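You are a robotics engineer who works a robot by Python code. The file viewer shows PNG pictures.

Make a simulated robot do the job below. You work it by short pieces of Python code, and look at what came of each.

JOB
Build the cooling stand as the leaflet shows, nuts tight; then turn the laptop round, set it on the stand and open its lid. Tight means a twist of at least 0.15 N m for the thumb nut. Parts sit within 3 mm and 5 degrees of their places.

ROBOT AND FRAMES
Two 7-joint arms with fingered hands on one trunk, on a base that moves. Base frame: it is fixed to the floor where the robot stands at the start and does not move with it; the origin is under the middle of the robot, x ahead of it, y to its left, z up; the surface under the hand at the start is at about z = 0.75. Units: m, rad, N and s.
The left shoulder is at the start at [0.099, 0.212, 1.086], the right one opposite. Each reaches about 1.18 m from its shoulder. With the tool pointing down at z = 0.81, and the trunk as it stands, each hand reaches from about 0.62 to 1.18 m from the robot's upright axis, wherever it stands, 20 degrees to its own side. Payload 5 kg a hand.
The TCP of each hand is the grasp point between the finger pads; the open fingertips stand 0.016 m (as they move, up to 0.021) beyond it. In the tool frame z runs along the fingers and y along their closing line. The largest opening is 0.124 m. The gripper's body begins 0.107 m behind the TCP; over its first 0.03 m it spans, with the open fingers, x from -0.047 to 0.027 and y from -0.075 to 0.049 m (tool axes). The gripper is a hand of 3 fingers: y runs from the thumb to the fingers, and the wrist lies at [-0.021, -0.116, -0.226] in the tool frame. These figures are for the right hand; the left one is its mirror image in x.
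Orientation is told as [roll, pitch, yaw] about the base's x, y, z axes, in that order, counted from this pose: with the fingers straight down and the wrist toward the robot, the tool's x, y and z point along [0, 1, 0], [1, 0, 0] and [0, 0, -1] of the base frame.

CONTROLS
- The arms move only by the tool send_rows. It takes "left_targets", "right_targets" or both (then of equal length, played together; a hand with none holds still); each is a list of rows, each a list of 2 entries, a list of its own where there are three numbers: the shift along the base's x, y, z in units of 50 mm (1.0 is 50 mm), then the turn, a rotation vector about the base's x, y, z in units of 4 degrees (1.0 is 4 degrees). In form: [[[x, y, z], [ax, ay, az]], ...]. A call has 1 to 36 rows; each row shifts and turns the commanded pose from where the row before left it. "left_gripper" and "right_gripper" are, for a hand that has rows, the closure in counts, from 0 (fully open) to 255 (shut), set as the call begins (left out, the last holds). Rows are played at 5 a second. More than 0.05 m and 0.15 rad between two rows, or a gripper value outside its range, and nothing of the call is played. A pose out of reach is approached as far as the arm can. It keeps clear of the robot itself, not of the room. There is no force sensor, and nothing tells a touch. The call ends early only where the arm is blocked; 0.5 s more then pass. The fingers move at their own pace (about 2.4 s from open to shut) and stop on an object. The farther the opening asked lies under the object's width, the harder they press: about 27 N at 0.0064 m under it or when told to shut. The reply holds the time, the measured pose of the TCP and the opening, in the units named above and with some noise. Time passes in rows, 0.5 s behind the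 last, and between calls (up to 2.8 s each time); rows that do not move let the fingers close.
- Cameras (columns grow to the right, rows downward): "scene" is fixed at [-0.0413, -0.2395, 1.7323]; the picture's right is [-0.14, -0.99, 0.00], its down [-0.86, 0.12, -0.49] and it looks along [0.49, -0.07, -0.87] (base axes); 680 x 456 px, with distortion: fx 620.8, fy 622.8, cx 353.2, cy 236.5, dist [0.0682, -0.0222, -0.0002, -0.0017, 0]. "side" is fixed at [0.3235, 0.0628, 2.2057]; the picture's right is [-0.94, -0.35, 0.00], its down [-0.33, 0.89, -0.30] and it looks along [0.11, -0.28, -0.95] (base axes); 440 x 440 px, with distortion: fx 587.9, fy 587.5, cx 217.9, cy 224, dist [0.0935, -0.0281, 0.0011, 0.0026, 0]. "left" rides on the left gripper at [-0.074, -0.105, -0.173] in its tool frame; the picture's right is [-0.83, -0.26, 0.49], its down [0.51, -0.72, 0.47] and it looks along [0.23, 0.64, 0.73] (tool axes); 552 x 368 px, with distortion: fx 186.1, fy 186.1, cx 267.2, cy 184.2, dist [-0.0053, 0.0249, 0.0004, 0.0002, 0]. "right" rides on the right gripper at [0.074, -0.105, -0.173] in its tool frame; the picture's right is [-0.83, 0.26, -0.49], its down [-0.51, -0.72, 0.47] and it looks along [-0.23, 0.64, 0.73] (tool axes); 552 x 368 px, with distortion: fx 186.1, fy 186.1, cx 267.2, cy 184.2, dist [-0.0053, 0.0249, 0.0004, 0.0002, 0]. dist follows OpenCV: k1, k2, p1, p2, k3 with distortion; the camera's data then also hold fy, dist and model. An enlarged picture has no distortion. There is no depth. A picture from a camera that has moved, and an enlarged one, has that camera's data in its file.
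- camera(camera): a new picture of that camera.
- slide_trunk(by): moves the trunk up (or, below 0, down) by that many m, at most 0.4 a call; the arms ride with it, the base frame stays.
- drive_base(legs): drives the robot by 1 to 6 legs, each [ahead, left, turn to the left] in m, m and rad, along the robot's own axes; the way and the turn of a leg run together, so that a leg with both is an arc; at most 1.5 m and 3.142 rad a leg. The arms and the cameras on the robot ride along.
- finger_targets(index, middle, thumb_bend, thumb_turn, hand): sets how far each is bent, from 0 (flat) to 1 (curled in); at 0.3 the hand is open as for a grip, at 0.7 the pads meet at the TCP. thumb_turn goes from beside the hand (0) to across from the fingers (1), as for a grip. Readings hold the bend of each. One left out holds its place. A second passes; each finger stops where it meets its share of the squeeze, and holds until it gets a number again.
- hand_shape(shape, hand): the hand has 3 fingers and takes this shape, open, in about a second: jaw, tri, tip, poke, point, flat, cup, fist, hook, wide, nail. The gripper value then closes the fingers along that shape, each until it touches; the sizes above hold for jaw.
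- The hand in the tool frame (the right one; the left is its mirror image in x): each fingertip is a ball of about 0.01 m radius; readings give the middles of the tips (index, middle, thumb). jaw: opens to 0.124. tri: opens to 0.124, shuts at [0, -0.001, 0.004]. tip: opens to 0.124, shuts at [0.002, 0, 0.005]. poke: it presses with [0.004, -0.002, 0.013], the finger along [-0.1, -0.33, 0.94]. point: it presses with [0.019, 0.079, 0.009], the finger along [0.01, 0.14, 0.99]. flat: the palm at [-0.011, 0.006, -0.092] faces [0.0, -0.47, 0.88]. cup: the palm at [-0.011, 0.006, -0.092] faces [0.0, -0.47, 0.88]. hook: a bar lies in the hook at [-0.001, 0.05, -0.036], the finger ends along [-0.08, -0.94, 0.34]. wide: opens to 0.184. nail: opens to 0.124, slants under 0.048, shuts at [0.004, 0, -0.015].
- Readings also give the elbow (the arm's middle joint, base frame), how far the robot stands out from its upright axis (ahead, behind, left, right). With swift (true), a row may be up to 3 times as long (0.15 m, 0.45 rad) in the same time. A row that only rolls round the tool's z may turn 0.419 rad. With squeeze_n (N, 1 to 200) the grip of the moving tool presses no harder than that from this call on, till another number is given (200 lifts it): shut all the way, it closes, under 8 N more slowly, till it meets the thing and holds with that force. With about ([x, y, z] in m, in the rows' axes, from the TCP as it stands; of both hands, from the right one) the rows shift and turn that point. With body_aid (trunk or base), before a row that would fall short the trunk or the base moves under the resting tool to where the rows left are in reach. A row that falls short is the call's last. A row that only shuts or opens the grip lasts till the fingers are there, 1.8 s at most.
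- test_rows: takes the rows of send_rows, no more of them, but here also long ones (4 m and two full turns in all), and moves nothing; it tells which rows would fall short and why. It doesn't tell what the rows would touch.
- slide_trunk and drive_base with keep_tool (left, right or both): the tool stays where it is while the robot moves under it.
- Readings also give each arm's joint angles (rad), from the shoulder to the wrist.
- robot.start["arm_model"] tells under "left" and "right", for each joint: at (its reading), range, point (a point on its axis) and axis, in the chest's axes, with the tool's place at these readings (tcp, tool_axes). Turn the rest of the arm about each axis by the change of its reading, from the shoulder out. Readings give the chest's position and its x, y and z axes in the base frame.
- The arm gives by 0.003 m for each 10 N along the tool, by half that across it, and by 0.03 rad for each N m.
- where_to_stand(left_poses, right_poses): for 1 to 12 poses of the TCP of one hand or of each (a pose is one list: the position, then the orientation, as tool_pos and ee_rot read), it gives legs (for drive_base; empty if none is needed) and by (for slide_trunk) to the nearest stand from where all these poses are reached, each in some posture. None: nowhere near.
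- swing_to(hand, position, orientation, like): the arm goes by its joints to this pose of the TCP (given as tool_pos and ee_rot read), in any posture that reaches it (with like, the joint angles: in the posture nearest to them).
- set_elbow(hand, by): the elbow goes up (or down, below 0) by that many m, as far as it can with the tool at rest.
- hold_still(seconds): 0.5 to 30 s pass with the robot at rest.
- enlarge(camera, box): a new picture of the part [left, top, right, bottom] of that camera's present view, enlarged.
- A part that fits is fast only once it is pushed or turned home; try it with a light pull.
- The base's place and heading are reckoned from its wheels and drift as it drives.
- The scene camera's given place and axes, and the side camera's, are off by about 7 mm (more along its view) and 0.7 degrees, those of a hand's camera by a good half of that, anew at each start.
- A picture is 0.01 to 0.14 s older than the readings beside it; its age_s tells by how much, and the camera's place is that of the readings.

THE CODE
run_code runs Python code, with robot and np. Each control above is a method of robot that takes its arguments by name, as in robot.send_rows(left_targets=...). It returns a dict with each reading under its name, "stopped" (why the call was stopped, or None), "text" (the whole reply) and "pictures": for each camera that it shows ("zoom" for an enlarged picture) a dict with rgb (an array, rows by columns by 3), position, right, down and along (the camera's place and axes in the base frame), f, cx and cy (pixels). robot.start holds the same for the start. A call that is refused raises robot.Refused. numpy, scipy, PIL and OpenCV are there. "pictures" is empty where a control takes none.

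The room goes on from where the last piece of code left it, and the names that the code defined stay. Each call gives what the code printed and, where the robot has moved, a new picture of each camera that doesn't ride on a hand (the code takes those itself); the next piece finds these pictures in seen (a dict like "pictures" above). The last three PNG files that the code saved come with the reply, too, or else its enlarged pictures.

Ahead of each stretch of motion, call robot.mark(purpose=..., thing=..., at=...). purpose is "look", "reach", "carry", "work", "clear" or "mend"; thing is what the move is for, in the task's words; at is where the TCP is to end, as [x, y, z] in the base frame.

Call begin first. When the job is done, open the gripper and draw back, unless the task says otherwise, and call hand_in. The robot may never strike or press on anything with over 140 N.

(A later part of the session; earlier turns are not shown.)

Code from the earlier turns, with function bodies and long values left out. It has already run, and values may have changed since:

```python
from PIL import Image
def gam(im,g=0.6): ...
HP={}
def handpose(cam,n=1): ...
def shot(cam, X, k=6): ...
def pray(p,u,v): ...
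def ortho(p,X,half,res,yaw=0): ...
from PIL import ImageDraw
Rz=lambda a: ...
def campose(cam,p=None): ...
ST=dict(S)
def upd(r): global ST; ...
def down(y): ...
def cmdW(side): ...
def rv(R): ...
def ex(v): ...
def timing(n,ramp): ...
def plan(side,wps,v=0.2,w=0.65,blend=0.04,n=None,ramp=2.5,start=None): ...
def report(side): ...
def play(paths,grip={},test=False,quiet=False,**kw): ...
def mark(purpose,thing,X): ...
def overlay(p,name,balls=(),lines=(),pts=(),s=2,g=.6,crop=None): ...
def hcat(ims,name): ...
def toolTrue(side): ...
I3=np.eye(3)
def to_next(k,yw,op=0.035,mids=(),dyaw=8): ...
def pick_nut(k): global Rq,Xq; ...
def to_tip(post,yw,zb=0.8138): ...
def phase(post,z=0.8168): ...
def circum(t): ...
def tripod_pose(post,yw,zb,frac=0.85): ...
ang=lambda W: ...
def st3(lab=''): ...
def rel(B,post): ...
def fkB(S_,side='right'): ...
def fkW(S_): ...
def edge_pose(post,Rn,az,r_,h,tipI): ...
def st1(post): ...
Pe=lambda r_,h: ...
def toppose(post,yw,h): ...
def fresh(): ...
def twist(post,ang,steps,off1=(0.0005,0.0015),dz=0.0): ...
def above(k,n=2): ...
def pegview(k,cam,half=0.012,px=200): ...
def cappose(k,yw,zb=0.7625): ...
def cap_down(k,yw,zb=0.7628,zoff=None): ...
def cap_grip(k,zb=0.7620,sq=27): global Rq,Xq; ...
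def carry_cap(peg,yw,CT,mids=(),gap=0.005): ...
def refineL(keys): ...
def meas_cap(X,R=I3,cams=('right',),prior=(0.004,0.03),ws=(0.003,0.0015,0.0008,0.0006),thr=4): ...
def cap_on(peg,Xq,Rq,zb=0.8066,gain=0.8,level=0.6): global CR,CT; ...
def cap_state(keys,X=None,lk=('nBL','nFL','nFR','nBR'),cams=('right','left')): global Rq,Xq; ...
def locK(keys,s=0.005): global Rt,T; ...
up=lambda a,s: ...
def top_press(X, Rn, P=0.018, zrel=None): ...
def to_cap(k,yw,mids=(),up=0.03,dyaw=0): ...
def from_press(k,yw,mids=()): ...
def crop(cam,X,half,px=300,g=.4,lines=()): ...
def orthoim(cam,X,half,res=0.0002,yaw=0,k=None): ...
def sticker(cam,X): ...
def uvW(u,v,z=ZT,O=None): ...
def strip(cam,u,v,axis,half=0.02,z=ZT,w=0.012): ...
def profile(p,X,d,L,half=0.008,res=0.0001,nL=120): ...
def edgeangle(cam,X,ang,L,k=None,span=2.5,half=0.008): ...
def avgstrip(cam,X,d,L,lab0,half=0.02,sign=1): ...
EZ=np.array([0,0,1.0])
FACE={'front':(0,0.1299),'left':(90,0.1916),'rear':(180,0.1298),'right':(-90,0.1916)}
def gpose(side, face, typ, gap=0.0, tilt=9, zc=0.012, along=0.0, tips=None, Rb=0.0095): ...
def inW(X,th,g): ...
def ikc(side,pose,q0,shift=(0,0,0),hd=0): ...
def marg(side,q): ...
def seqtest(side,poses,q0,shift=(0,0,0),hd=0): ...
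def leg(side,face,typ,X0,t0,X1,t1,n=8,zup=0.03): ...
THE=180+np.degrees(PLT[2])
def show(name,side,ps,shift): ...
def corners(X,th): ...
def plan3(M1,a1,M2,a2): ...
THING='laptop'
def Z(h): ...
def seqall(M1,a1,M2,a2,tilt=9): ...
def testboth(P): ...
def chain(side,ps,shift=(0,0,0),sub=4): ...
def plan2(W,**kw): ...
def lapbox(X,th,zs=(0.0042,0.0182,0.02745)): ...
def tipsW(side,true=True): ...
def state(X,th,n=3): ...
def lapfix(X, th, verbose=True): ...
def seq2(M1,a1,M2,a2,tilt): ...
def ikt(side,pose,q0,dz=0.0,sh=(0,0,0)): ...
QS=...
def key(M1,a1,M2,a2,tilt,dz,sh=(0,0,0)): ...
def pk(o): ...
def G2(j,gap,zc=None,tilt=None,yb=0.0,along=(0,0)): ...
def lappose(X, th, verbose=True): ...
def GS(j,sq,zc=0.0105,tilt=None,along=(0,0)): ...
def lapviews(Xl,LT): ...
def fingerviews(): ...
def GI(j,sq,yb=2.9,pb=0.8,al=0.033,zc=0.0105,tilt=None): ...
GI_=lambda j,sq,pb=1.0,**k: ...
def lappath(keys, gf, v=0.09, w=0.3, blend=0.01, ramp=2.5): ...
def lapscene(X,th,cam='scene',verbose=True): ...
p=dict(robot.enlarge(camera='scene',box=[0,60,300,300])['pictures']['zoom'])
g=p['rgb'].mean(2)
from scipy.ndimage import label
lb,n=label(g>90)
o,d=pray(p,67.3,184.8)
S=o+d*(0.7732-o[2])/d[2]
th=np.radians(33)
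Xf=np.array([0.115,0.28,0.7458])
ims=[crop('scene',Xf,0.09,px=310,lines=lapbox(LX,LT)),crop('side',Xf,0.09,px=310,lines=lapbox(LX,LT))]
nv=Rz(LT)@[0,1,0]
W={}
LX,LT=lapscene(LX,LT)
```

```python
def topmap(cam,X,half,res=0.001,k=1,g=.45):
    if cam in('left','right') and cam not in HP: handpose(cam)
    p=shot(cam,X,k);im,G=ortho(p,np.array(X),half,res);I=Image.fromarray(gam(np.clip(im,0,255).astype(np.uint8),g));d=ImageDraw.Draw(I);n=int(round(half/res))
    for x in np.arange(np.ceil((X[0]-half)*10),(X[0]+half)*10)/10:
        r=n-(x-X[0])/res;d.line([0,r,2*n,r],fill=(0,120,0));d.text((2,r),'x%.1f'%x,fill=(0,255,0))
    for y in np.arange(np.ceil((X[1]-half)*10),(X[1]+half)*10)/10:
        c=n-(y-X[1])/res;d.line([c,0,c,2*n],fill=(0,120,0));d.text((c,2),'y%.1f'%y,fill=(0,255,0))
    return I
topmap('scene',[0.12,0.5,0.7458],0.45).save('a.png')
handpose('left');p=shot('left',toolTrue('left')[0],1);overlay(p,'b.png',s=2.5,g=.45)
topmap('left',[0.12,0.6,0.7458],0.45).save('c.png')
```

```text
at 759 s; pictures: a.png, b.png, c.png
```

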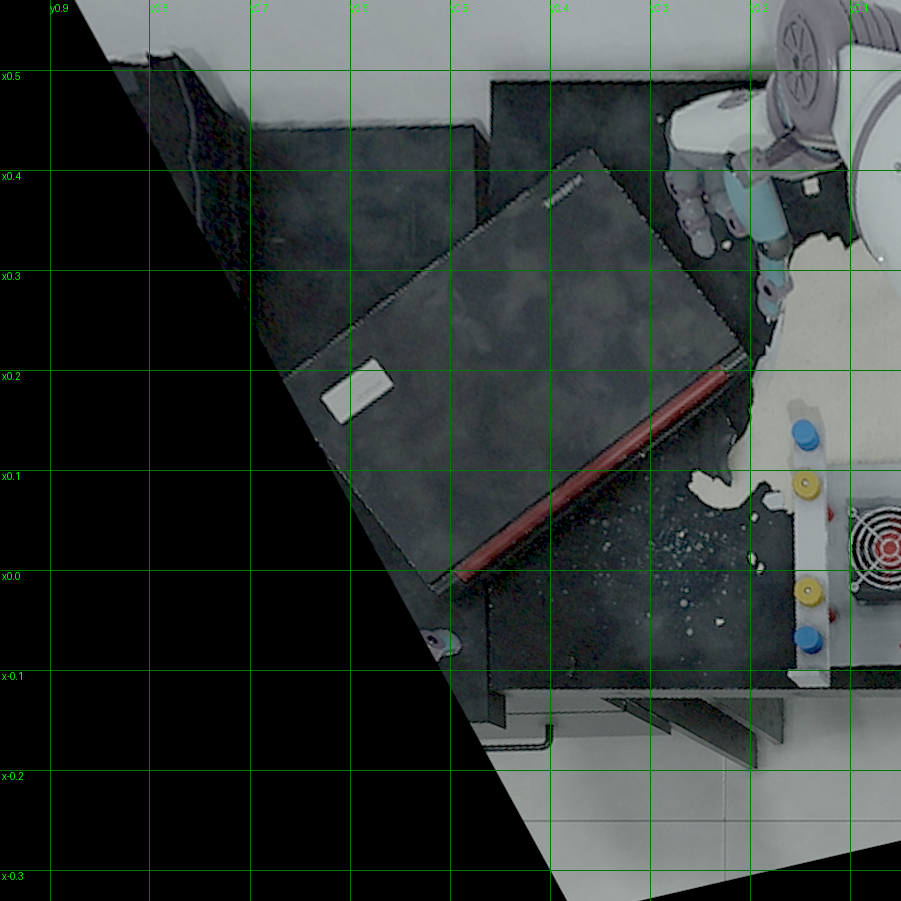

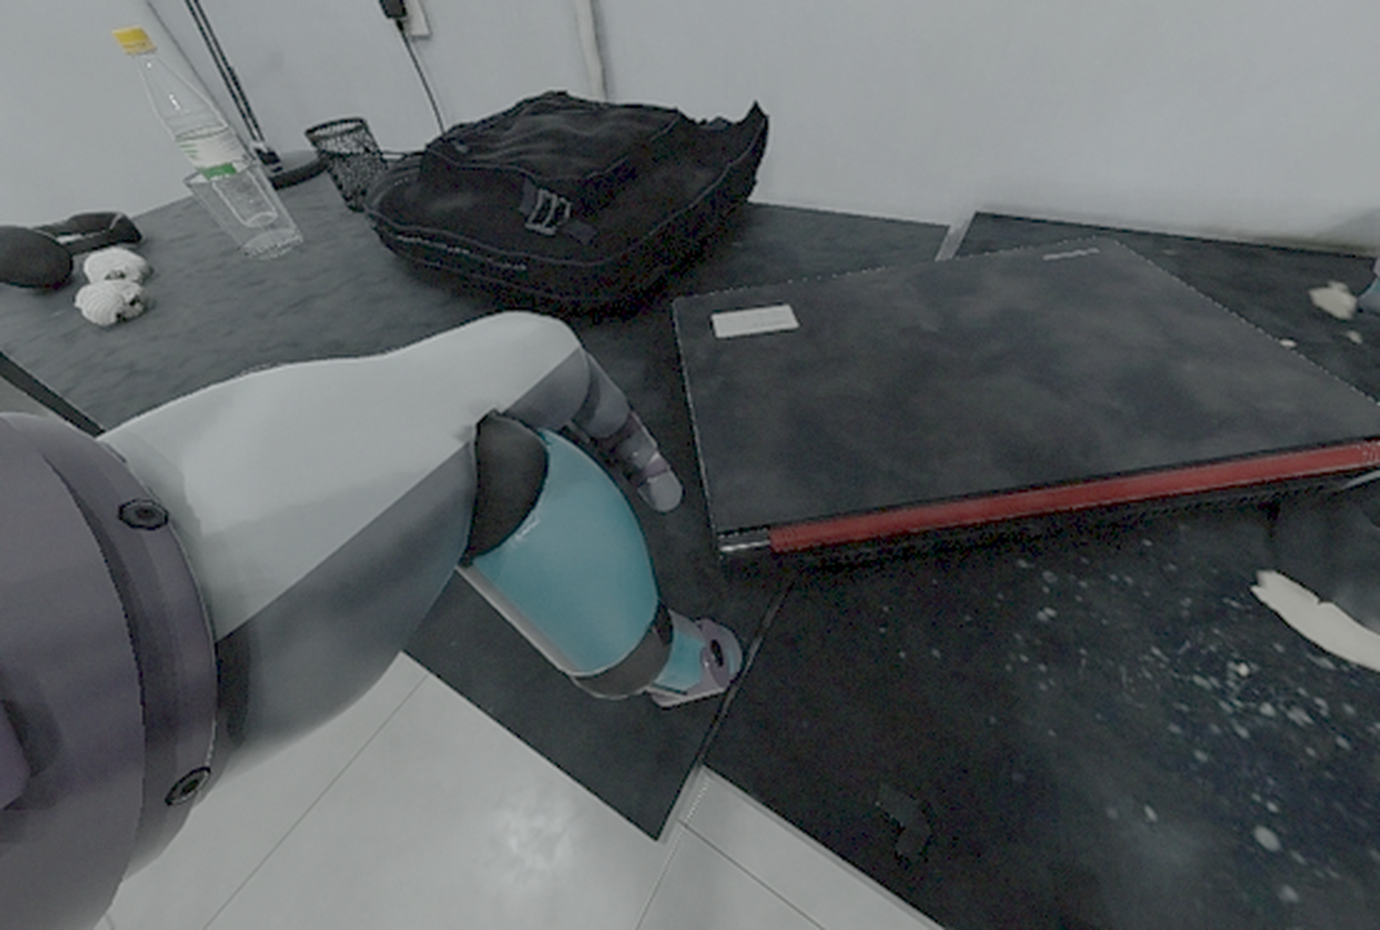

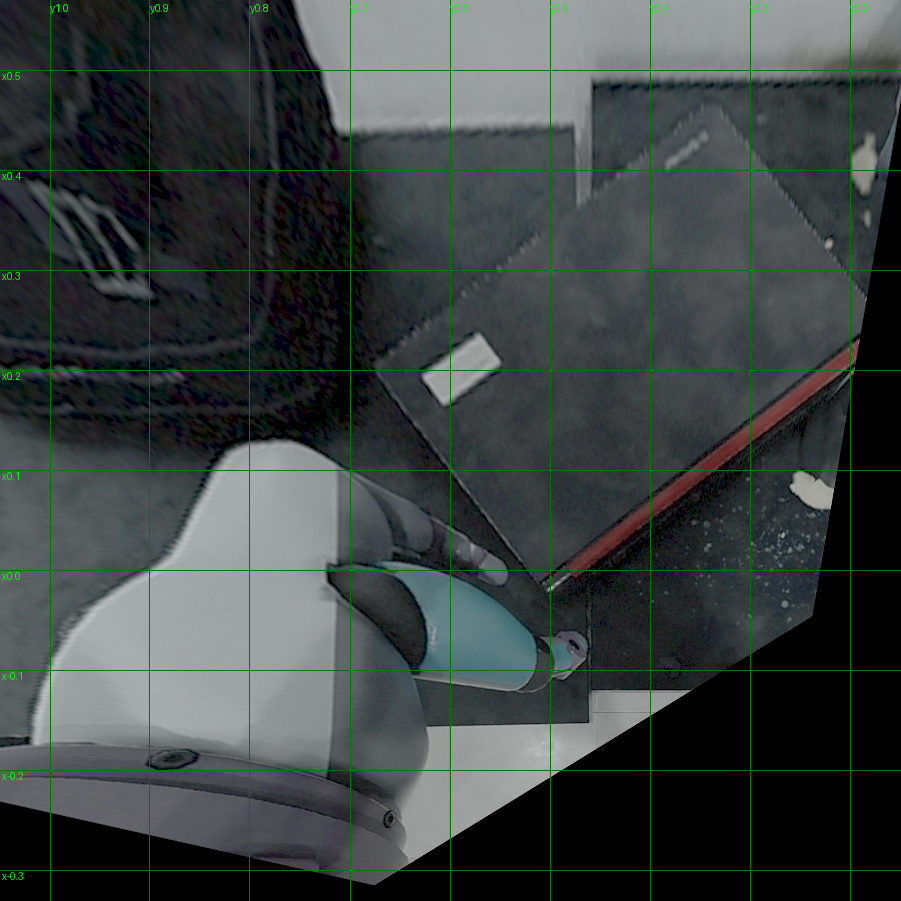

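```python
PT={'right':np.array([0.019,0.077,0.0]),'left':np.array([-0.019,0.077,0.0])}
PF={'right':np.array([0.01,0.14,0.99]),'left':np.array([-0.01,0.14,0.99])}
def alignv(a,b):
    a=a/np.linalg.norm(a);b=b/np.linalg.norm(b);c=np.cross(a,b);s=np.linalg.norm(c)
    return I3 if s<1e-9 else ex(c/s*np.arctan2(s,a@b))
def pointpose(side,P,n,yaw,lean=15,side_lean=0):
    # ball centre at P, n = outward normal of the face (world angle, rad); finger leans outward by lean
    nn=Rz(n)@[1,0,0];tt=np.cross(EZ,nn);R=down(np.radians(yaw));R=alignv(R@PF[side],-EZ)@R
    R=alignv(-EZ,-EZ-nn*np.tan(np.radians(lean))-tt*np.tan(np.radians(side_lean)))@R
    return np.array(P)-R@PT[side],R
def facept(X,th,face,al,gap=0.0,zc=0.0108):
    an,d=FACE[face];n=th+np.radians(an);nn=Rz(n)@[1,0,0]
    return np.array(X)+nn*(d+0.009+gap)+np.cross(EZ,nn)*al+Z(zc),n
def bestq(side,pose,q0s):
    b=None
    for q0 in q0s:
        q,e=ikc(side,pose,q0);sc=e*50-marg(side,q)[0]
        if b is None or sc<b[0]: b=(sc,e,q)
    return b[1],b[2]
Q0={'right':[np.array(ST['right_joint angles']),QS['right'][1],[1.34,1.17,-1.38,2.11,0.58,-0.94,1.3]],'left':[np.array(ST['left_joint angles']),QS['left'][1],[1.285,1.333,-1.157,1.908,1.627,-0.785,-0.48]]}
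KEYS=[([0.181,0.4195],37.7),([0.135,0.39],62),([0.115,0.385],100),([0.11,0.387],120),([0.105,0.39],138)]
for side,face,al_ in (('left','front',0.15),('right','rear',0.135)):
    for c,a in KEYS:
        P,n=facept(np.r_[c,0.7458],np.radians(a),face,al_);o=[]
        for yw in (-60,-40,-20,0,20,40,60):
            e,q=bestq(side,pointpose(side,P,n,yw),Q0[side]);o.append('%d:%s'%(yw,'E%.0f'%(e*1000) if e>0.001 else '%.2f/%d'%marg(side,q)))
        print(side,a,(P[:2]*1000).round(0),' '.join(o))
print(ST['right_joint angles'],ST['left_joint angles'])
```

```text
left 37.7 [199. 623.] -60:E49 -40:E9 -20:0.77/4 0:0.98/6 20:0.93/6 40:0.76/6 60:0.57/6
left 62 [ 68. 583.] -60:0.69/6 -40:0.87/6 -20:1.09/5 0:0.94/4 20:0.82/4 40:0.76/4 60:0.67/6
left 100 [-57. 496.] -60:0.75/5 -40:0.70/5 -20:0.64/4 0:0.50/4 20:0.39/4 40:0.33/4 60:0.33/4
left 120 [-89. 432.] -60:0.72/4 -40:0.59/4 -20:0.46/4 0:0.33/4 20:0.24/4 40:0.19/4 60:0.19/4
left 138 [-99. 371.] -60:0.55/4 -40:0.44/4 -20:0.33/4 0:0.23/4 20:0.16/4 40:0.13/4 60:0.14/4
right 37.7 [154. 228.] -60:0.29/6 -40:0.39/6 -20:0.56/6 0:0.71/2 20:0.80/2 40:0.85/2 60:0.85/2
right 62 [189. 204.] -60:0.43/6 -40:0.54/6 -20:0.66/2 0:0.76/2 20:0.84/2 40:0.87/2 60:0.85/2
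right 100 [272. 272.] -60:0.09/2 -40:0.30/2 -20:0.44/2 0:0.54/2 20:0.60/2 40:0.60/2 60:0.51/2
right 120 [296. 334.] -60:E66 -40:E29 -20:0.19/2 0:0.31/2 20:0.38/2 40:0.35/2 60:E27
right 138 [298. 397.] -60:E133 -40:E96 -20:E43 0:E2 20:0.10/2 40:E28 60:E75
[1.564, 0.155, -1.351, 0.78, 1.82, -0.873, -0.361] [0.494, 1.491, -0.773, 2.183, 0.159, -0.89, 2.258]
at 759 s; pictures: none, as the robot has not moved
```

```python
def pushposes(X,th,t,gap=0.0,dz=0.0,alL=0.125,alR=0.125):
    PL,nL=facept(X,th,'front',alL,gap);PR,nR=facept(X,th,'rear',alR,gap)
    return {'left':pointpose('left',PL+Z(dz),nL,25*t,15,-20*t),'right':pointpose('right',PR+Z(dz),nR,-35+60*t,15,-10*t)}
A=pushposes(LX,LT,0,0.014,0.045);B=pushposes(LX,LT,0,0.010,0.003)
mark('reach',THING,B['right'][0])
upd(robot.hand_shape(shape='point',hand='right'));upd(robot.hand_shape(shape='point',hand='left'))
W={}
for s in('right','left'):
    c=cmdW(s);mid=((c[0]+A[s][0])/2,ex(rv(A[s][1]@c[1].T)*0.5)@c[1]);mid[0][2]=max(c[0][2],A[s][0][2])+0.02
    W[s]=[mid+(0.05,),A[s]+(0.015,),(B[s][0]+Z(0.012),B[s][1])]
PP=plan2(W,v=0.18,w=0.6)
r=play(PP,test=True)
if 'every row is in reach' in r['text']:
    r=play(PP,quiet=True);print(r['stopped'])
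    for s in('right','left'): print(s,ST[s+'_bend'],ST[s+'_fingertips'])
    state(LX,LT,1)
    ims=[]
    for s in('right','left'):
        B_=tipsW(s);ims.append(overlay(shot(s,B_[0],2),None,lines=lapbox(LX,LT),balls=[(B_[0],0.0095)],s=1.6,g=.45))
    hcat(ims,'a.png')
```

```text
15 rows: every row is in reach
left fingertips at the last pose, as now bent (base frame): [[0.825, 0.289, 0.773], [0.78, 0.353, 0.856], [0.798, 0.301, 0.816]]
right fingertips at the last pose, as now bent (base frame): [[0.613, -0.039, 0.773], [0.525, 0.0, 0.839], [0.587, -0.009, 0.809]]
None
right [0.28, 1.0, 0.99, 0.86] [[0.018, 0.0768, -0.0005], [-0.0135, -0.0086, -0.0705], [0.0228, 0.0369, -0.0327]]
left [0.28, 1.0, 1.0, 0.87] [[-0.0175, 0.0785, -0.0003], [0.0141, -0.0093, -0.069], [-0.0232, 0.0378, -0.0325]]
r tips [[-149.0, -124.4, 23.8], [-164.0, -89.5, 58.6]] defl [ 0.8  0.7 -2.2] [0.05 0.08 0.06] [0.28, 1.0, 0.99, 0.86] [[18.0, 76.8, -0.5], [22.8, 36.9, -32.7]]
l tips [[151.6, 127.0, 24.5], [130.5, 144.3, 69.0]] defl [ 0.7  1.9 -1. ] [-0.31  0.19  0.03] [0.28, 1.0, 1.0, 0.87] [[-17.5, 78.5, -0.3], [-23.2, 37.8, -32.5]]
at 766 s; pictures: scene, side, a.png
```

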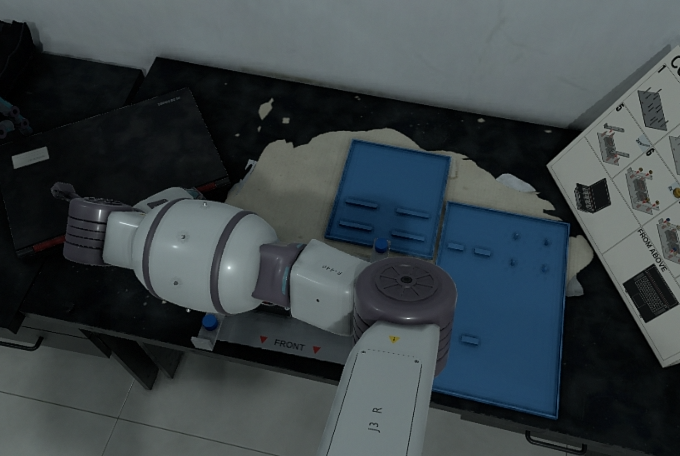

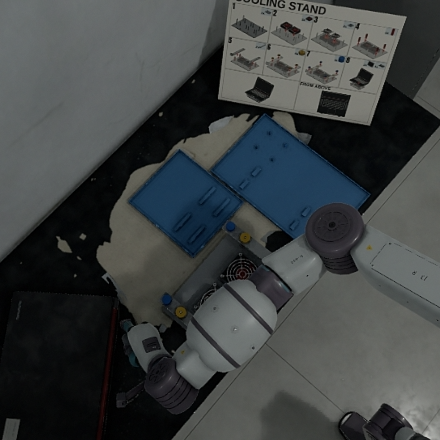

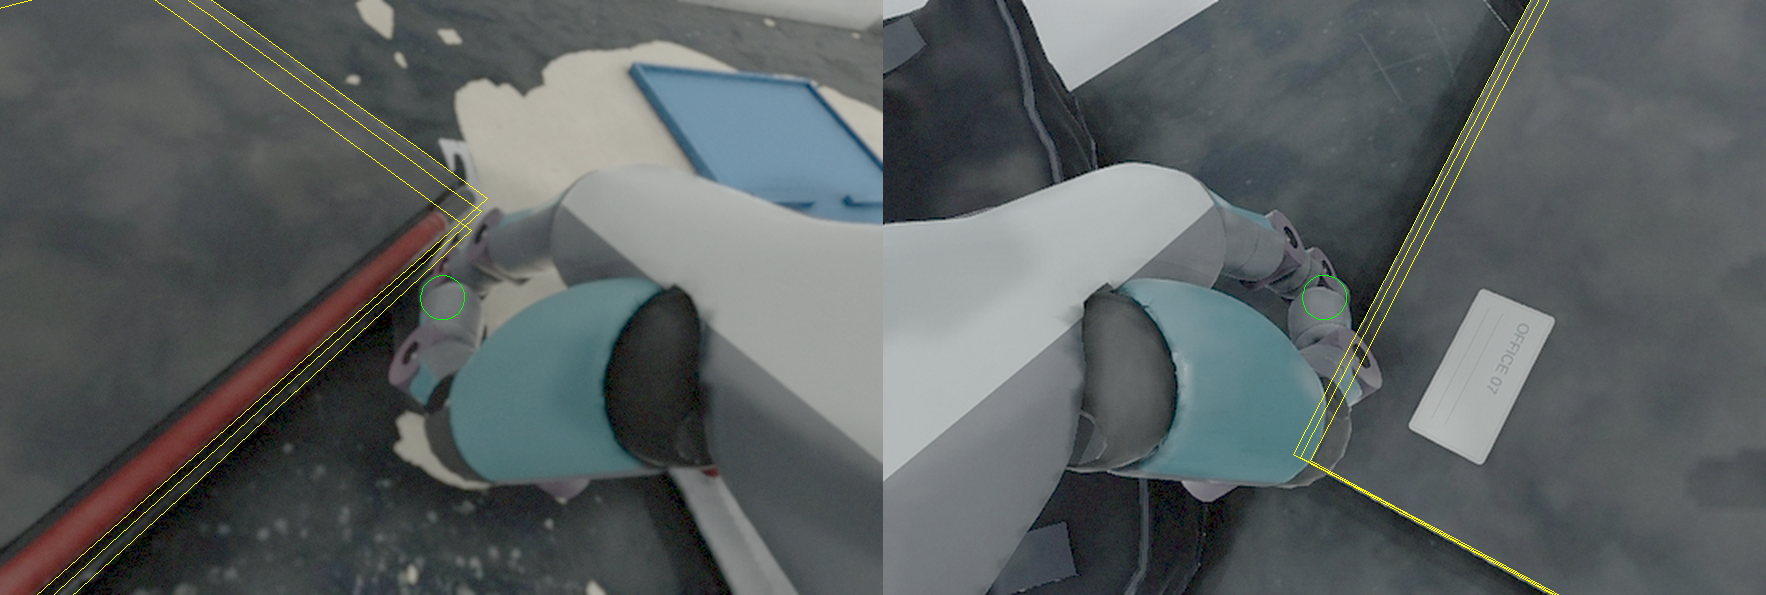

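```python
def pushpath(keys,t0,t1,v=0.09,w=0.3,**k):
    ps=plan('right',[(np.r_[c,0.7458],Rz(np.radians(a)),0.03) for c,a in keys[1:]],v=v,w=w,start=(np.r_[keys[0][0],0.7458],Rz(np.radians(keys[0][1]))))
    out={'right':[],'left':[]};a0,a1=keys[0][1],keys[-1][1]
    for X,R in ps:
        th=np.arctan2(R[1,0],R[0,0])%(2*np.pi);t=t0+(t1-t0)*(np.degrees(th)-a0)/(a1-a0)
        P_=pushposes(X,th,t,dz=0.0005,**k)
        for s in out: out[s].append(P_[s])
    return out
B=pushposes(LX,LT,0,0.008,0.002);C=pushposes(LX,LT,0,0.0,0.0005)
P1=plan2({s:[B[s]+(0.004,),C[s]] for s in B},v=0.04)
P2=pushpath([(LX[:2],np.degrees(LT)),([0.118,0.383],74)],0,0.36)
PP={s:P1[s]+P2[s] for s in P1}
r=play(PP,test=True)
if 'every row is in reach' in r['text']:
    mark('work',THING,PP['right'][-1][0])
    r=play(PP,quiet=True);print(r['stopped'])
    state(np.array([0.118,0.383,0.7458]),np.radians(74),1)
    ims=[]
    for s in('right','left'):
        B_=tipsW(s);ims.append(overlay(shot(s,B_[0],1.5),None,lines=lapbox([0.118,0.383,0.7458],np.radians(74)),balls=[(B_[0],0.0095)],s=1.6,g=.45))
    hcat(ims,'a.png')
```

```text
17 rows: every row is in reach
left fingertips at the last pose, as now bent (base frame): [[0.627, 0.301, 0.758], [0.58, 0.359, 0.846], [0.601, 0.309, 0.803]]
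right fingertips at the last pose, as now bent (base frame): [[0.664, -0.072, 0.759], [0.568, -0.07, 0.824], [0.63, -0.056, 0.794]]
None
r tips [[-142.0, -127.3, 9.9], [-148.0, -87.9, 44.9]] defl [-1.4 -0.1 -1.5] [ 0.    0.13 -1.36] [0.27, 1.0, 0.99, 0.86] [[18.9, 78.7, -0.3], [22.8, 36.9, -32.7]]
l tips [[146.9, 126.2, 13.3], [137.9, 150.0, 56.0]] defl [ 6.1  0.7 -0.4] [-0.68 -0.52  1.14] [0.29, 1.0, 1.0, 0.87] [[-18.8, 76.1, -1.2], [-23.2, 37.8, -32.5]]
at 770 s; pictures: scene, side, a.png
```

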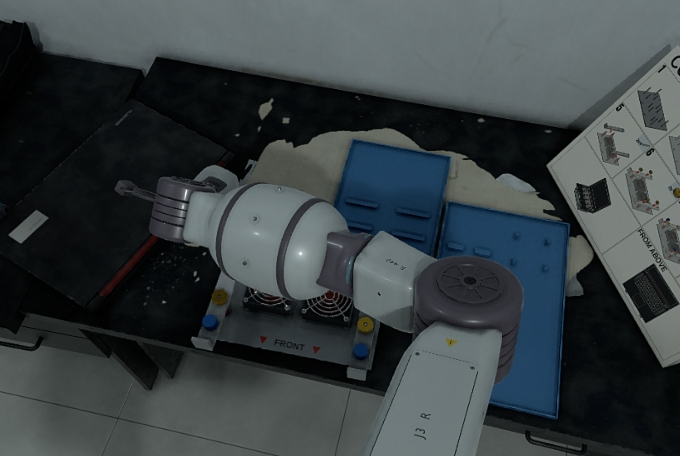

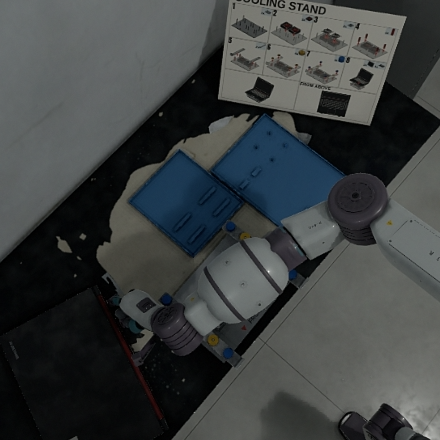

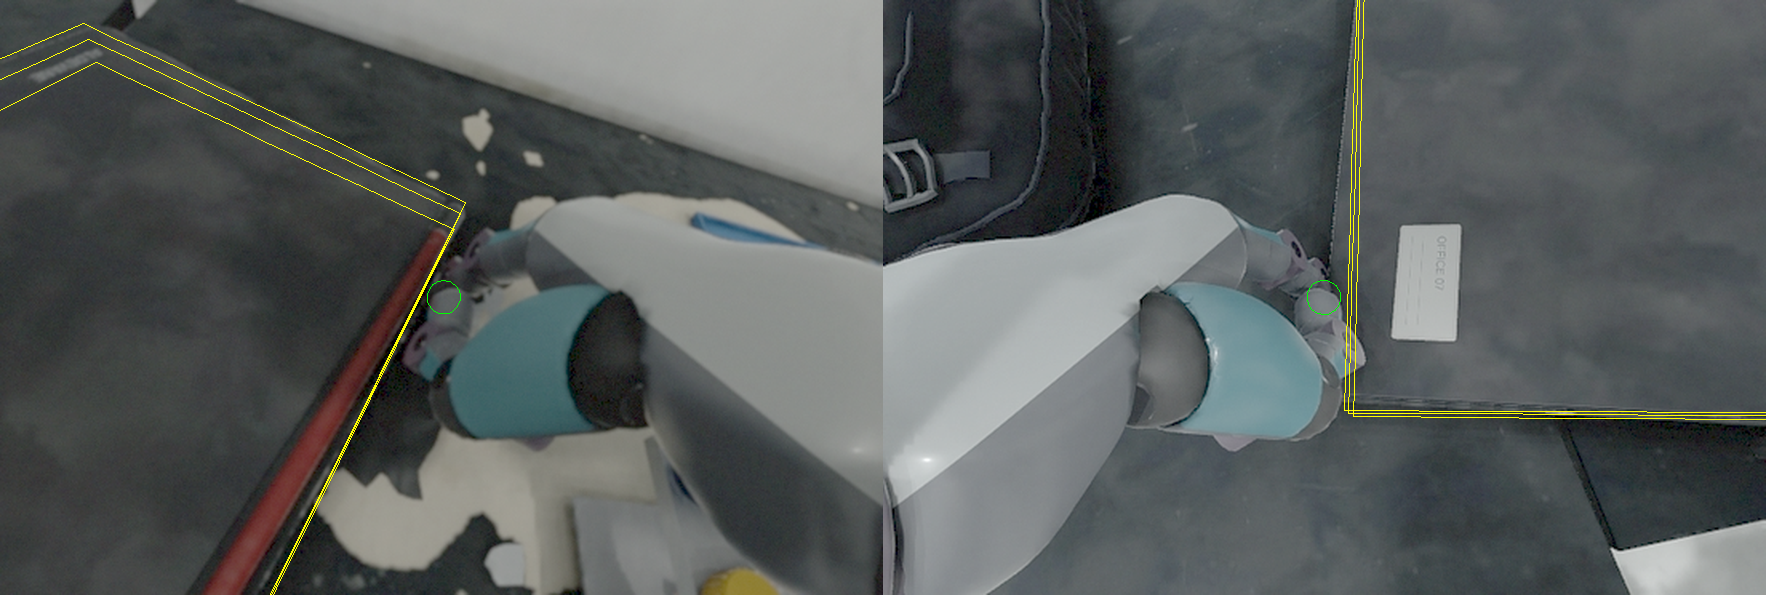

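```python
LX,LT=lapscene(np.array([0.124,0.384,0.7458]),np.radians(72))
P2=pushpath([([0.118,0.383],74),([0.095,0.385],105),([0.08,0.392],138)],0.36,1.0,v=0.1,w=0.33)
r=play(P2,test=True)
if 'every row is in reach' in r['text']:
    mark('work',THING,P2['right'][-1][0])
    r=play(P2,quiet=True);print(r['stopped'])
    Xc=np.array([0.08,0.392,0.7458]);state(Xc,np.radians(138),1);report('right');report('left')
    ims=[]
    for s in('right','left'):
        B_=tipsW(s);ims.append(overlay(shot(s,B_[0],1.2),None,lines=lapbox(Xc,np.radians(138)),balls=[(B_[0],0.0095)],s=1.6,g=.45))
    hcat(ims,'a.png')
```

```text
laptop [121.3 386.8 745.8] 71.14 [31.  62.9]
20 rows: every row is in reach
left fingertips at the last pose, as now bent (base frame): [[0.436, 0.201, 0.759], [0.374, 0.258, 0.836], [0.41, 0.21, 0.802]]
right fingertips at the last pose, as now bent (base frame): [[0.79, 0.07, 0.759], [0.714, 0.009, 0.823], [0.752, 0.06, 0.795]]
None
r tips [[-152.6, -127.0, 11.4], [-141.5, -87.9, 45.5]] defl [-9.3  0.1 -1.1] [ 0.23  0.54 -2.36] [0.27, 1.0, 0.99, 0.86] [[19.3, 79.8, -1.6], [22.8, 36.9, -32.7]]
l tips [[146.0, 124.3, 13.1], [164.6, 141.5, 54.4]] defl [ 5.3 -2.4 -0.4] [-0.66 -0.    1.36] [0.31, 1.0, 1.0, 0.87] [[-20.1, 73.7, -0.1], [-23.2, 37.8, -32.5]]
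right W [212.7 336.1 755.9] rpy [16.4  4.6 24.5] err [ 6.5 -4.8 -1.7] [-0.54 -0.25 -2.32] w 0.0004 q [1.613, -0.028, -1.669, 0.89, 1.201, -0.667, 0.73]
left W [-185.4  388.7  776.8] rpy [-21.2  18.9  21.3] err [-2.1  5.2  0.4] [ 0.55 -0.52  1.52] w 0.1193 q [0.553, 1.524, -0.89, 2.286, 0.649, -0.709, 1.662]
at 775 s; pictures: scene, side, a.png
```

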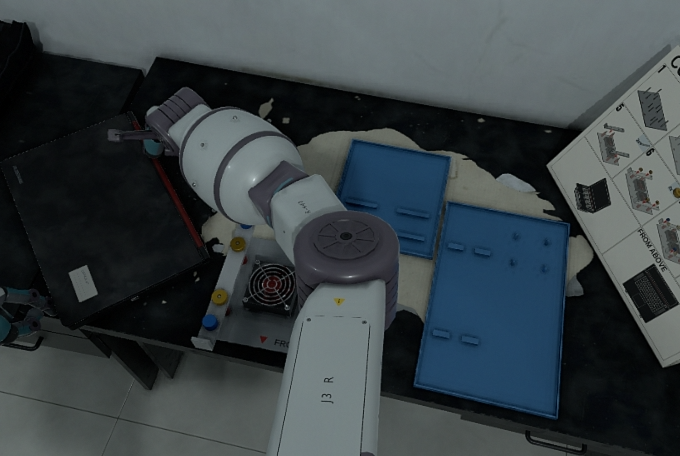

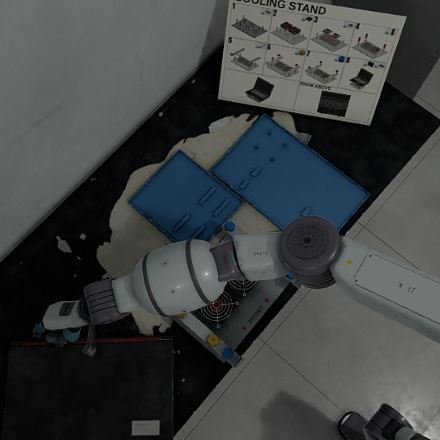

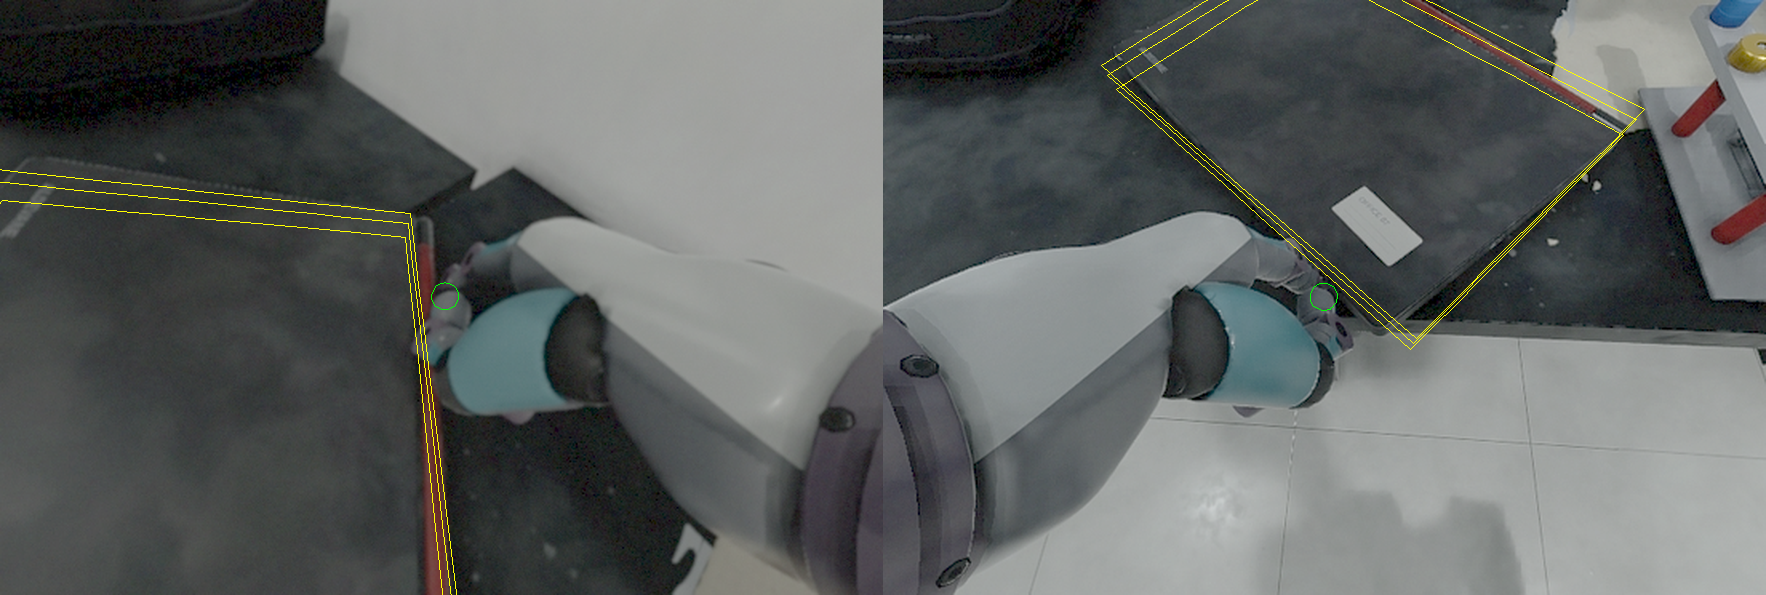

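```python
LX,LT=lapscene(np.array([0.09,0.398,0.7458]),np.radians(133));state(LX,LT,1)
a=topmap('left',[0.1,0.62,0.7458],0.3,0.0007);b=topmap('right',[0.1,0.62,0.7458],0.3,0.0007);hcat([a,b],'a.png')
for c,a_ in (([0.04,0.435],150),([-0.02,0.48],166),([-0.072,0.52],181)):
    P,n=facept(np.r_[c,0.7458],np.radians(a_),'rear',0.125)
    for sl in (-10,0):
      for ln in (15,5):
        o=[]
        for yw in (20,35,50,65):
            e,q=bestq('right',pointpose('right',P,n,yw,ln,sl),[np.array(ST['right_joint angles'])]);o.append('%d:%s'%(yw,'E%.0f'%(e*1000) if e>0.001 else '%.2f/%d'%marg('right',q)))
        print(a_,(P[:2]*1000).round(0),sl,ln,' '.join(o))
```

```text
laptop [ 88.9 395.6 745.8] 133.21 [31.  62.9]
r tips [[-138.0, -130.3, 11.4], [-130.2, -90.4, 45.5]] defl [-9.2 -0.7 -1.1] [ 0.19  0.56 -2.36] [0.27, 1.0, 0.99, 0.86] [[19.3, 79.8, -1.6], [22.8, 36.9, -32.7]]
l tips [[138.6, 145.0, 13.1], [155.7, 163.6, 54.4]] defl [ 5.4 -2.  -0.4] [-0.66 -0.06  1.36] [0.31, 1.0, 1.0, 0.87] [[-20.1, 73.7, -0.1], [-23.2, 37.8, -32.5]]
150 [223. 474.] -10 15 20:0.21/2 35:0.22/2 50:0.16/2 65:E40
150 [223. 474.] -10 5 20:0.21/2 35:0.24/2 50:0.23/2 65:0.13/2
150 [223. 474.] 0 15 20:0.07/2 35:0.07/2 50:E15 65:E93
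150 [223. 474.] 0 5 20:0.09/2 35:0.13/2 50:0.09/2 65:E123
166 [145. 568.] -10 15 20:E4 35:0.06/2 50:E2 65:E41
166 [145. 568.] -10 5 20:0.05/2 35:0.10/2 50:0.10/2 65:0.03/2
166 [145. 568.] 0 15 20:E117 35:E85 50:E72 65:E167
166 [145. 568.] 0 5 20:E100 35:E56 50:E51 65:E68
181 [ 65. 647.] -10 15 20:E168 35:E127 50:E116 65:E100
181 [ 65. 647.] -10 5 20:E139 35:E87 50:E67 65:E91
181 [ 65. 647.] 0 15 20:E241 35:E196 50:E174 65:E161
181 [ 65. 647.] 0 5 20:E177 35:E172 50:E154 65:E148
at 775 s; pictures: a.png
```

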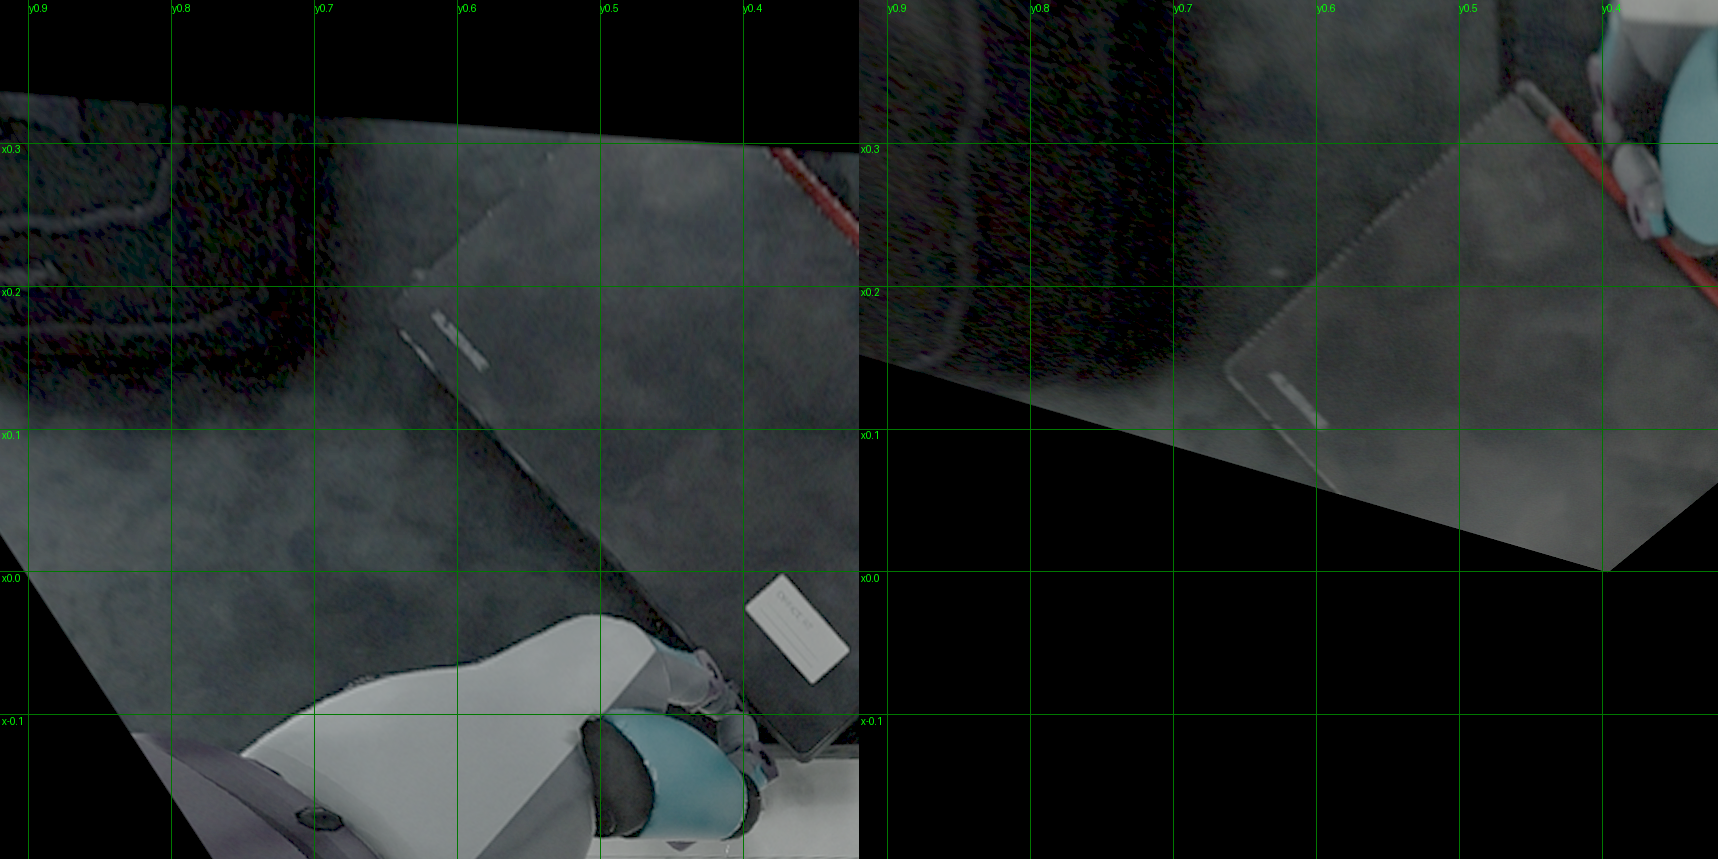

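```python
TO={'right':np.array([[0.001,0.070,0.004],[-0.013,-0.004,-0.057],[0,-0.072,0.002]]),'left':np.array([[-0.001,0.070,0.004],[0.013,-0.004,-0.057],[0,-0.072,0.002]])}
def handfrom(side,Pi,Pt,n,tilt,tips=None):
    tp=TO[side] if tips is None else tips;f,th=tp[0],tp[2];sg=1 if side=='right' else -1
    a=(f-th)/np.linalg.norm(f-th);b=np.array([sg,0,0.]);b=b-a*(a@b);b/=np.linalg.norm(b)
    t=(np.array(Pi)-Pt)/np.linalg.norm(np.array(Pi)-Pt);up=EZ-t*(t@EZ);up/=np.linalg.norm(up);nn=n-t*(t@n)-up*(up@n);nn/=np.linalg.norm(nn)
    tl=np.radians(tilt);bw=-nn*np.cos(tl)+up*np.sin(tl)
    R=np.c_[t,bw,np.cross(t,bw)]@np.c_[a,b,np.cross(a,b)].T
    return np.array(Pi)-R@f,R
UI,UT=-0.042,0.100;TS=42
def cradle(side,X,R,di,zi,dt,zt,tilt=None):
    # ball centres d outside the side face, z above the feet plane; (X,R) laptop frame
    sg=1 if side=='right' else -1
    P,Rh=handfrom(side,[UI,sg*(0.1916+di),zi],np.array([UT,sg*(0.1916+dt),zt]),np.array([0,sg,0.]),TS if tilt is None else tilt)
    return np.array(X)+R@P,R@Rh
X3=np.array([-0.072,0.52,0.7458]);R3=Rz(np.radians(THE))
HRt=cradle('right',X3,R3,0.045,0.085,0.045,0.085)
def pullpose(X,th,al=0.095,gap=0.0,dz=0.0005):
    P,n=facept(X,th,'rear',al,gap);t=(np.degrees(th)-133)/48
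    return pointpose('left',P+Z(dz),n,-15+15*t,15,0)
A=pullpose(LX,LT,gap=0.016,dz=0.05);B=pullpose(LX,LT,gap=0.010,dz=0.010)
cr=cmdW('right');cl=cmdW('left');uu=Rz(LT)@[1,0,0]
W={'right':[(cr[0]-uu*0.008+Z(0.004),cr[1],0.004),(cr[0]-uu*0.01+Z(0.06),cr[1],0.03),(np.array([0.06,0.25,0.885]),ex(rv(HRt[1]@cr[1].T)*0.45)@cr[1],0.08),HRt],
   'left':[(cl[0]+uu*0.008+Z(0.004),cl[1],0.004),(cl[0]+uu*0.01+Z(0.06),cl[1],0.03),(np.array([0.0,0.47,0.85]),ex(rv(A[1]@cl[1].T)*0.45)@cl[1],0.08),A+(0.02,),B]}
PR_=plan('right',W['right'],v=0.22,w=0.6);PL_=plan('left',W['left'],v=0.2,w=0.6)
PP={'right':PR_,'left':[cl]*0+PL_};print(len(PR_),len(PL_))
r=play(PP,test=True)
for s in PP: print(s,['%.0f:%.2f/%d'%((e*1000,)+marg(s,q)) for e,q in chain(s,PP[s][::3]+PP[s][-1:],sub=2)])
```

```text
12 15
15 rows: every row is in reach
left fingertips at the last pose, as now bent (base frame): [[0.765, 0.038, 0.768], [0.734, 0.085, 0.866], [0.74, 0.043, 0.81]]
right fingertips at the last pose, as now bent (base frame): [[0.49, 0.077, 0.849], [0.383, 0.04, 0.878], [0.444, 0.074, 0.875]]
right ['0:0.38/2', '0:0.58/2', '0:0.75/4', '0:0.49/4', '0:0.44/4']
left ['0:0.23/4', '0:0.28/4', '0:0.55/4', '0:0.68/6', '0:0.65/6', '0:0.73/6']
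at 775 s; pictures: scene, side
```

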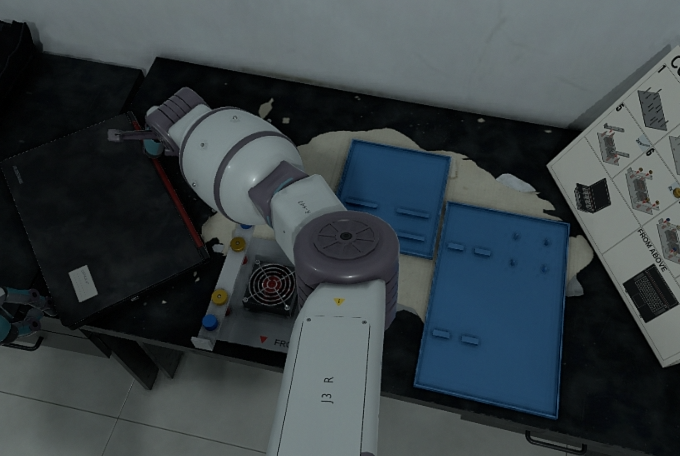

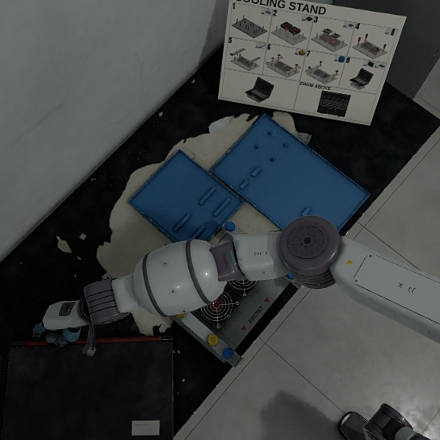

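```python
mark('reach',THING,B[0])
r=play(PP,quiet=True);print(r['stopped'])
LX,LT=lapscene(LX,LT);state(LX,LT,1)
ims=[]
for s in('right','left'):
    B_=tipsW(s);ims.append(overlay(shot(s,B_[0],1.2),None,lines=lapbox(LX,LT),balls=[(B_[0],0.0095)],s=1.6,g=.45))
hcat(ims,'a.png')
```

```text
None
laptop [ 89.  395.3 745.8] 133.08 [30.9 62.9]
r tips [[0.2, 144.5, 98.3], [13.2, 187.3, 125.2]] defl [ 0.4 -1.5 -1.4] [ 0.2  -0.13 -0.11] [0.28, 1.0, 0.99, 0.86] [[19.2, 77.1, 0.3], [22.8, 36.9, -32.7]]
l tips [[-147.0, -96.1, 19.8], [-131.2, -74.7, 62.7]] defl [ 1.  -1.3 -1.5] [ 0.31  0.13 -0.19] [0.28, 1.0, 1.0, 0.87] [[-19.0, 76.4, -0.2], [-23.2, 37.8, -32.5]]
at 778 s; pictures: scene, side, a.png
```

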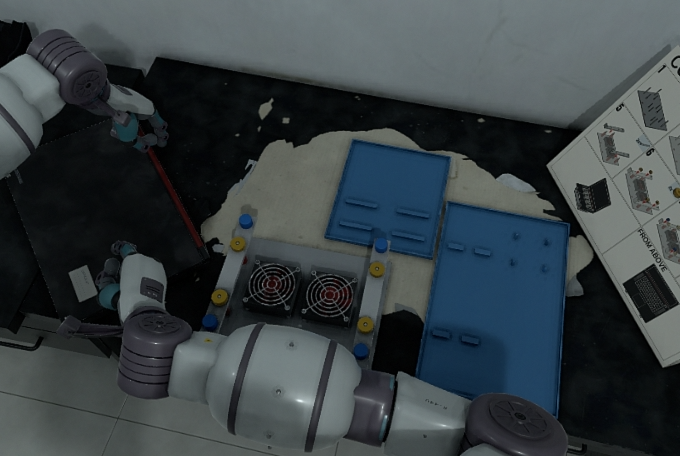

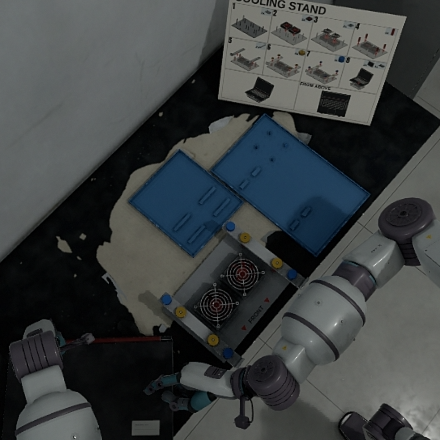

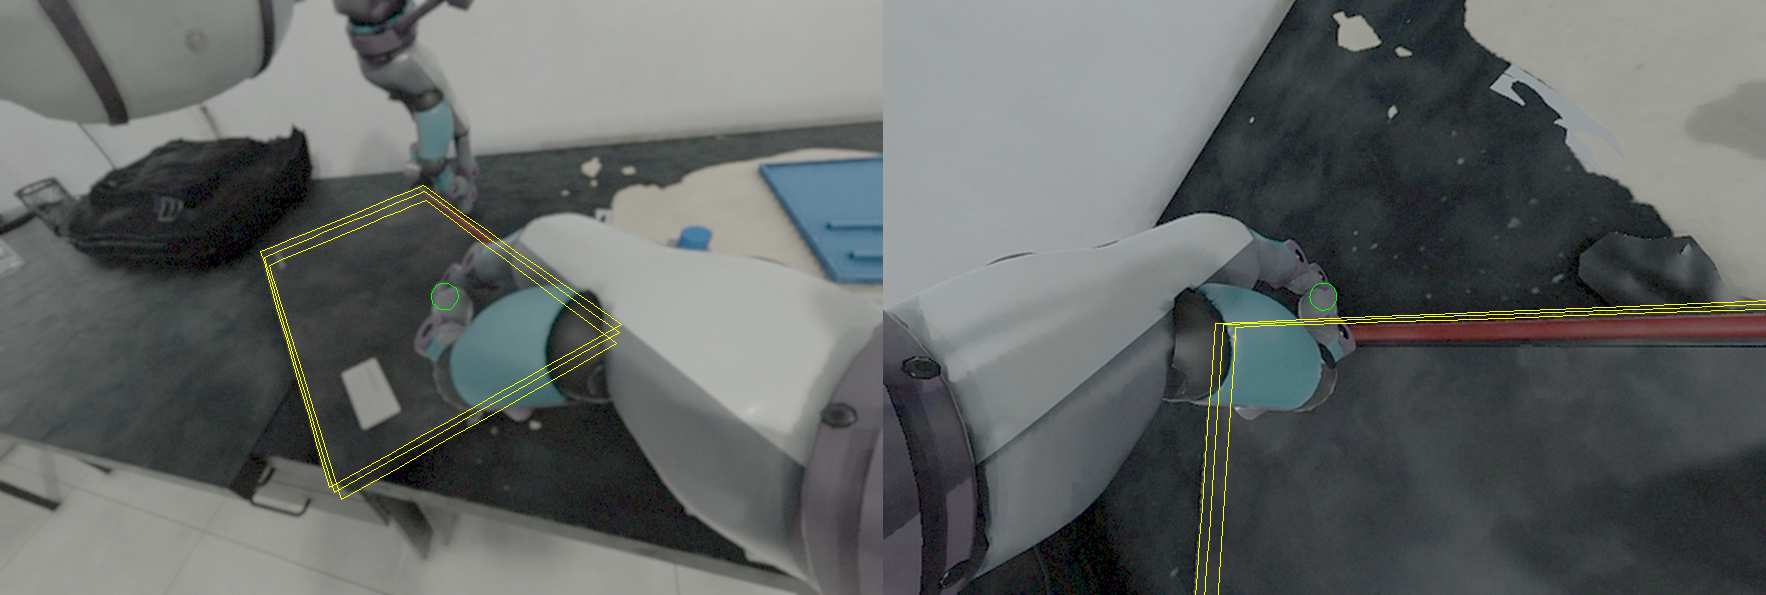

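```python
def arc(X0,t0,X1,t1,s):
    d=t1-t0;Rd=Rz(d)[:2,:2];C=np.linalg.solve(np.eye(2)-Rd,X1[:2]-Rd@X0[:2])
    return np.r_[C+Rz(d*s)[:2,:2]@(X0[:2]-C),X0[2]],t0+d*s
def pullpath(X0,t0,X1,t1,s1,al,n,lag=0.005):
    out=[]
    for t in timing(n,2.5)[0]:
        X,th=arc(X0,t0,X1,t1,s1*t);out.append(pullpose(X,th,al,gap=-lag*min(1,t*8)))
    return out
T3=np.radians(THE)
for s in (0.25,0.5,0.75,1): 
    X,th=arc(LX,LT,X3,T3,s);print((X*1000).round(),np.degrees(th).round(),(corners(X,np.degrees(th))[:,:2]*1000).round().tolist())
P1=plan('left',[pullpose(LX,LT,gap=0.007,dz=0.002)+(0.003,),pullpose(LX,LT,gap=0.0)],v=0.04)
P2=pullpath(LX,LT,X3,T3,0.55,0.095,11)
mark('work',THING,P2[-1][0])
r=play({'left':P1+P2},quiet=True);print(r['stopped'])
Xc,tc=arc(LX,LT,X3,T3,0.55);state(Xc,tc,1)
ims=[]
for s in('right','left'):
    B_=tipsW(s);ims.append(overlay(shot(s,B_[0],1.0),None,lines=lapbox(Xc,tc),balls=[(B_[0],0.0095)],s=1.6,g=.45))
hcat(ims,'a.png')
```

```text
[ 60. 439. 746.] 145.0 [[276.0, 522.0], [57.0, 207.0], [63.0, 671.0], [-157.0, 355.0]]
[ 22. 475. 746.] 157.0 [[216.0, 602.0], [67.0, 248.0], [-24.0, 702.0], [-172.0, 348.0]]
[-23. 502. 746.] 169.0 [[141.0, 667.0], [69.0, 290.0], [-115.0, 715.0], [-186.0, 338.0]]
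[-72. 520. 746.] 181.0 [[53.0, 715.0], [62.0, 331.0], [-206.0, 709.0], [-197.0, 325.0]]
None
r tips [[-36.0, 183.1, 97.7], [-5.3, 215.5, 124.7]] defl [-0.3 -1.7 -1.8] [ 0.14 -0.24 -0.08] [0.28, 1.0, 0.99, 0.86] [[19.2, 77.1, 0.3], [22.8, 36.9, -32.7]]
l tips [[-130.6, -97.0, 11.2], [-114.2, -83.8, 56.0]] defl [-2.1 -1.6 -0.7] [ 0.44  0.76 -0.37] [0.31, 1.0, 1.0, 0.87] [[-16.7, 72.3, 2.4], [-23.2, 37.8, -32.5]]
at 781 s; pictures: scene, side, a.png
```

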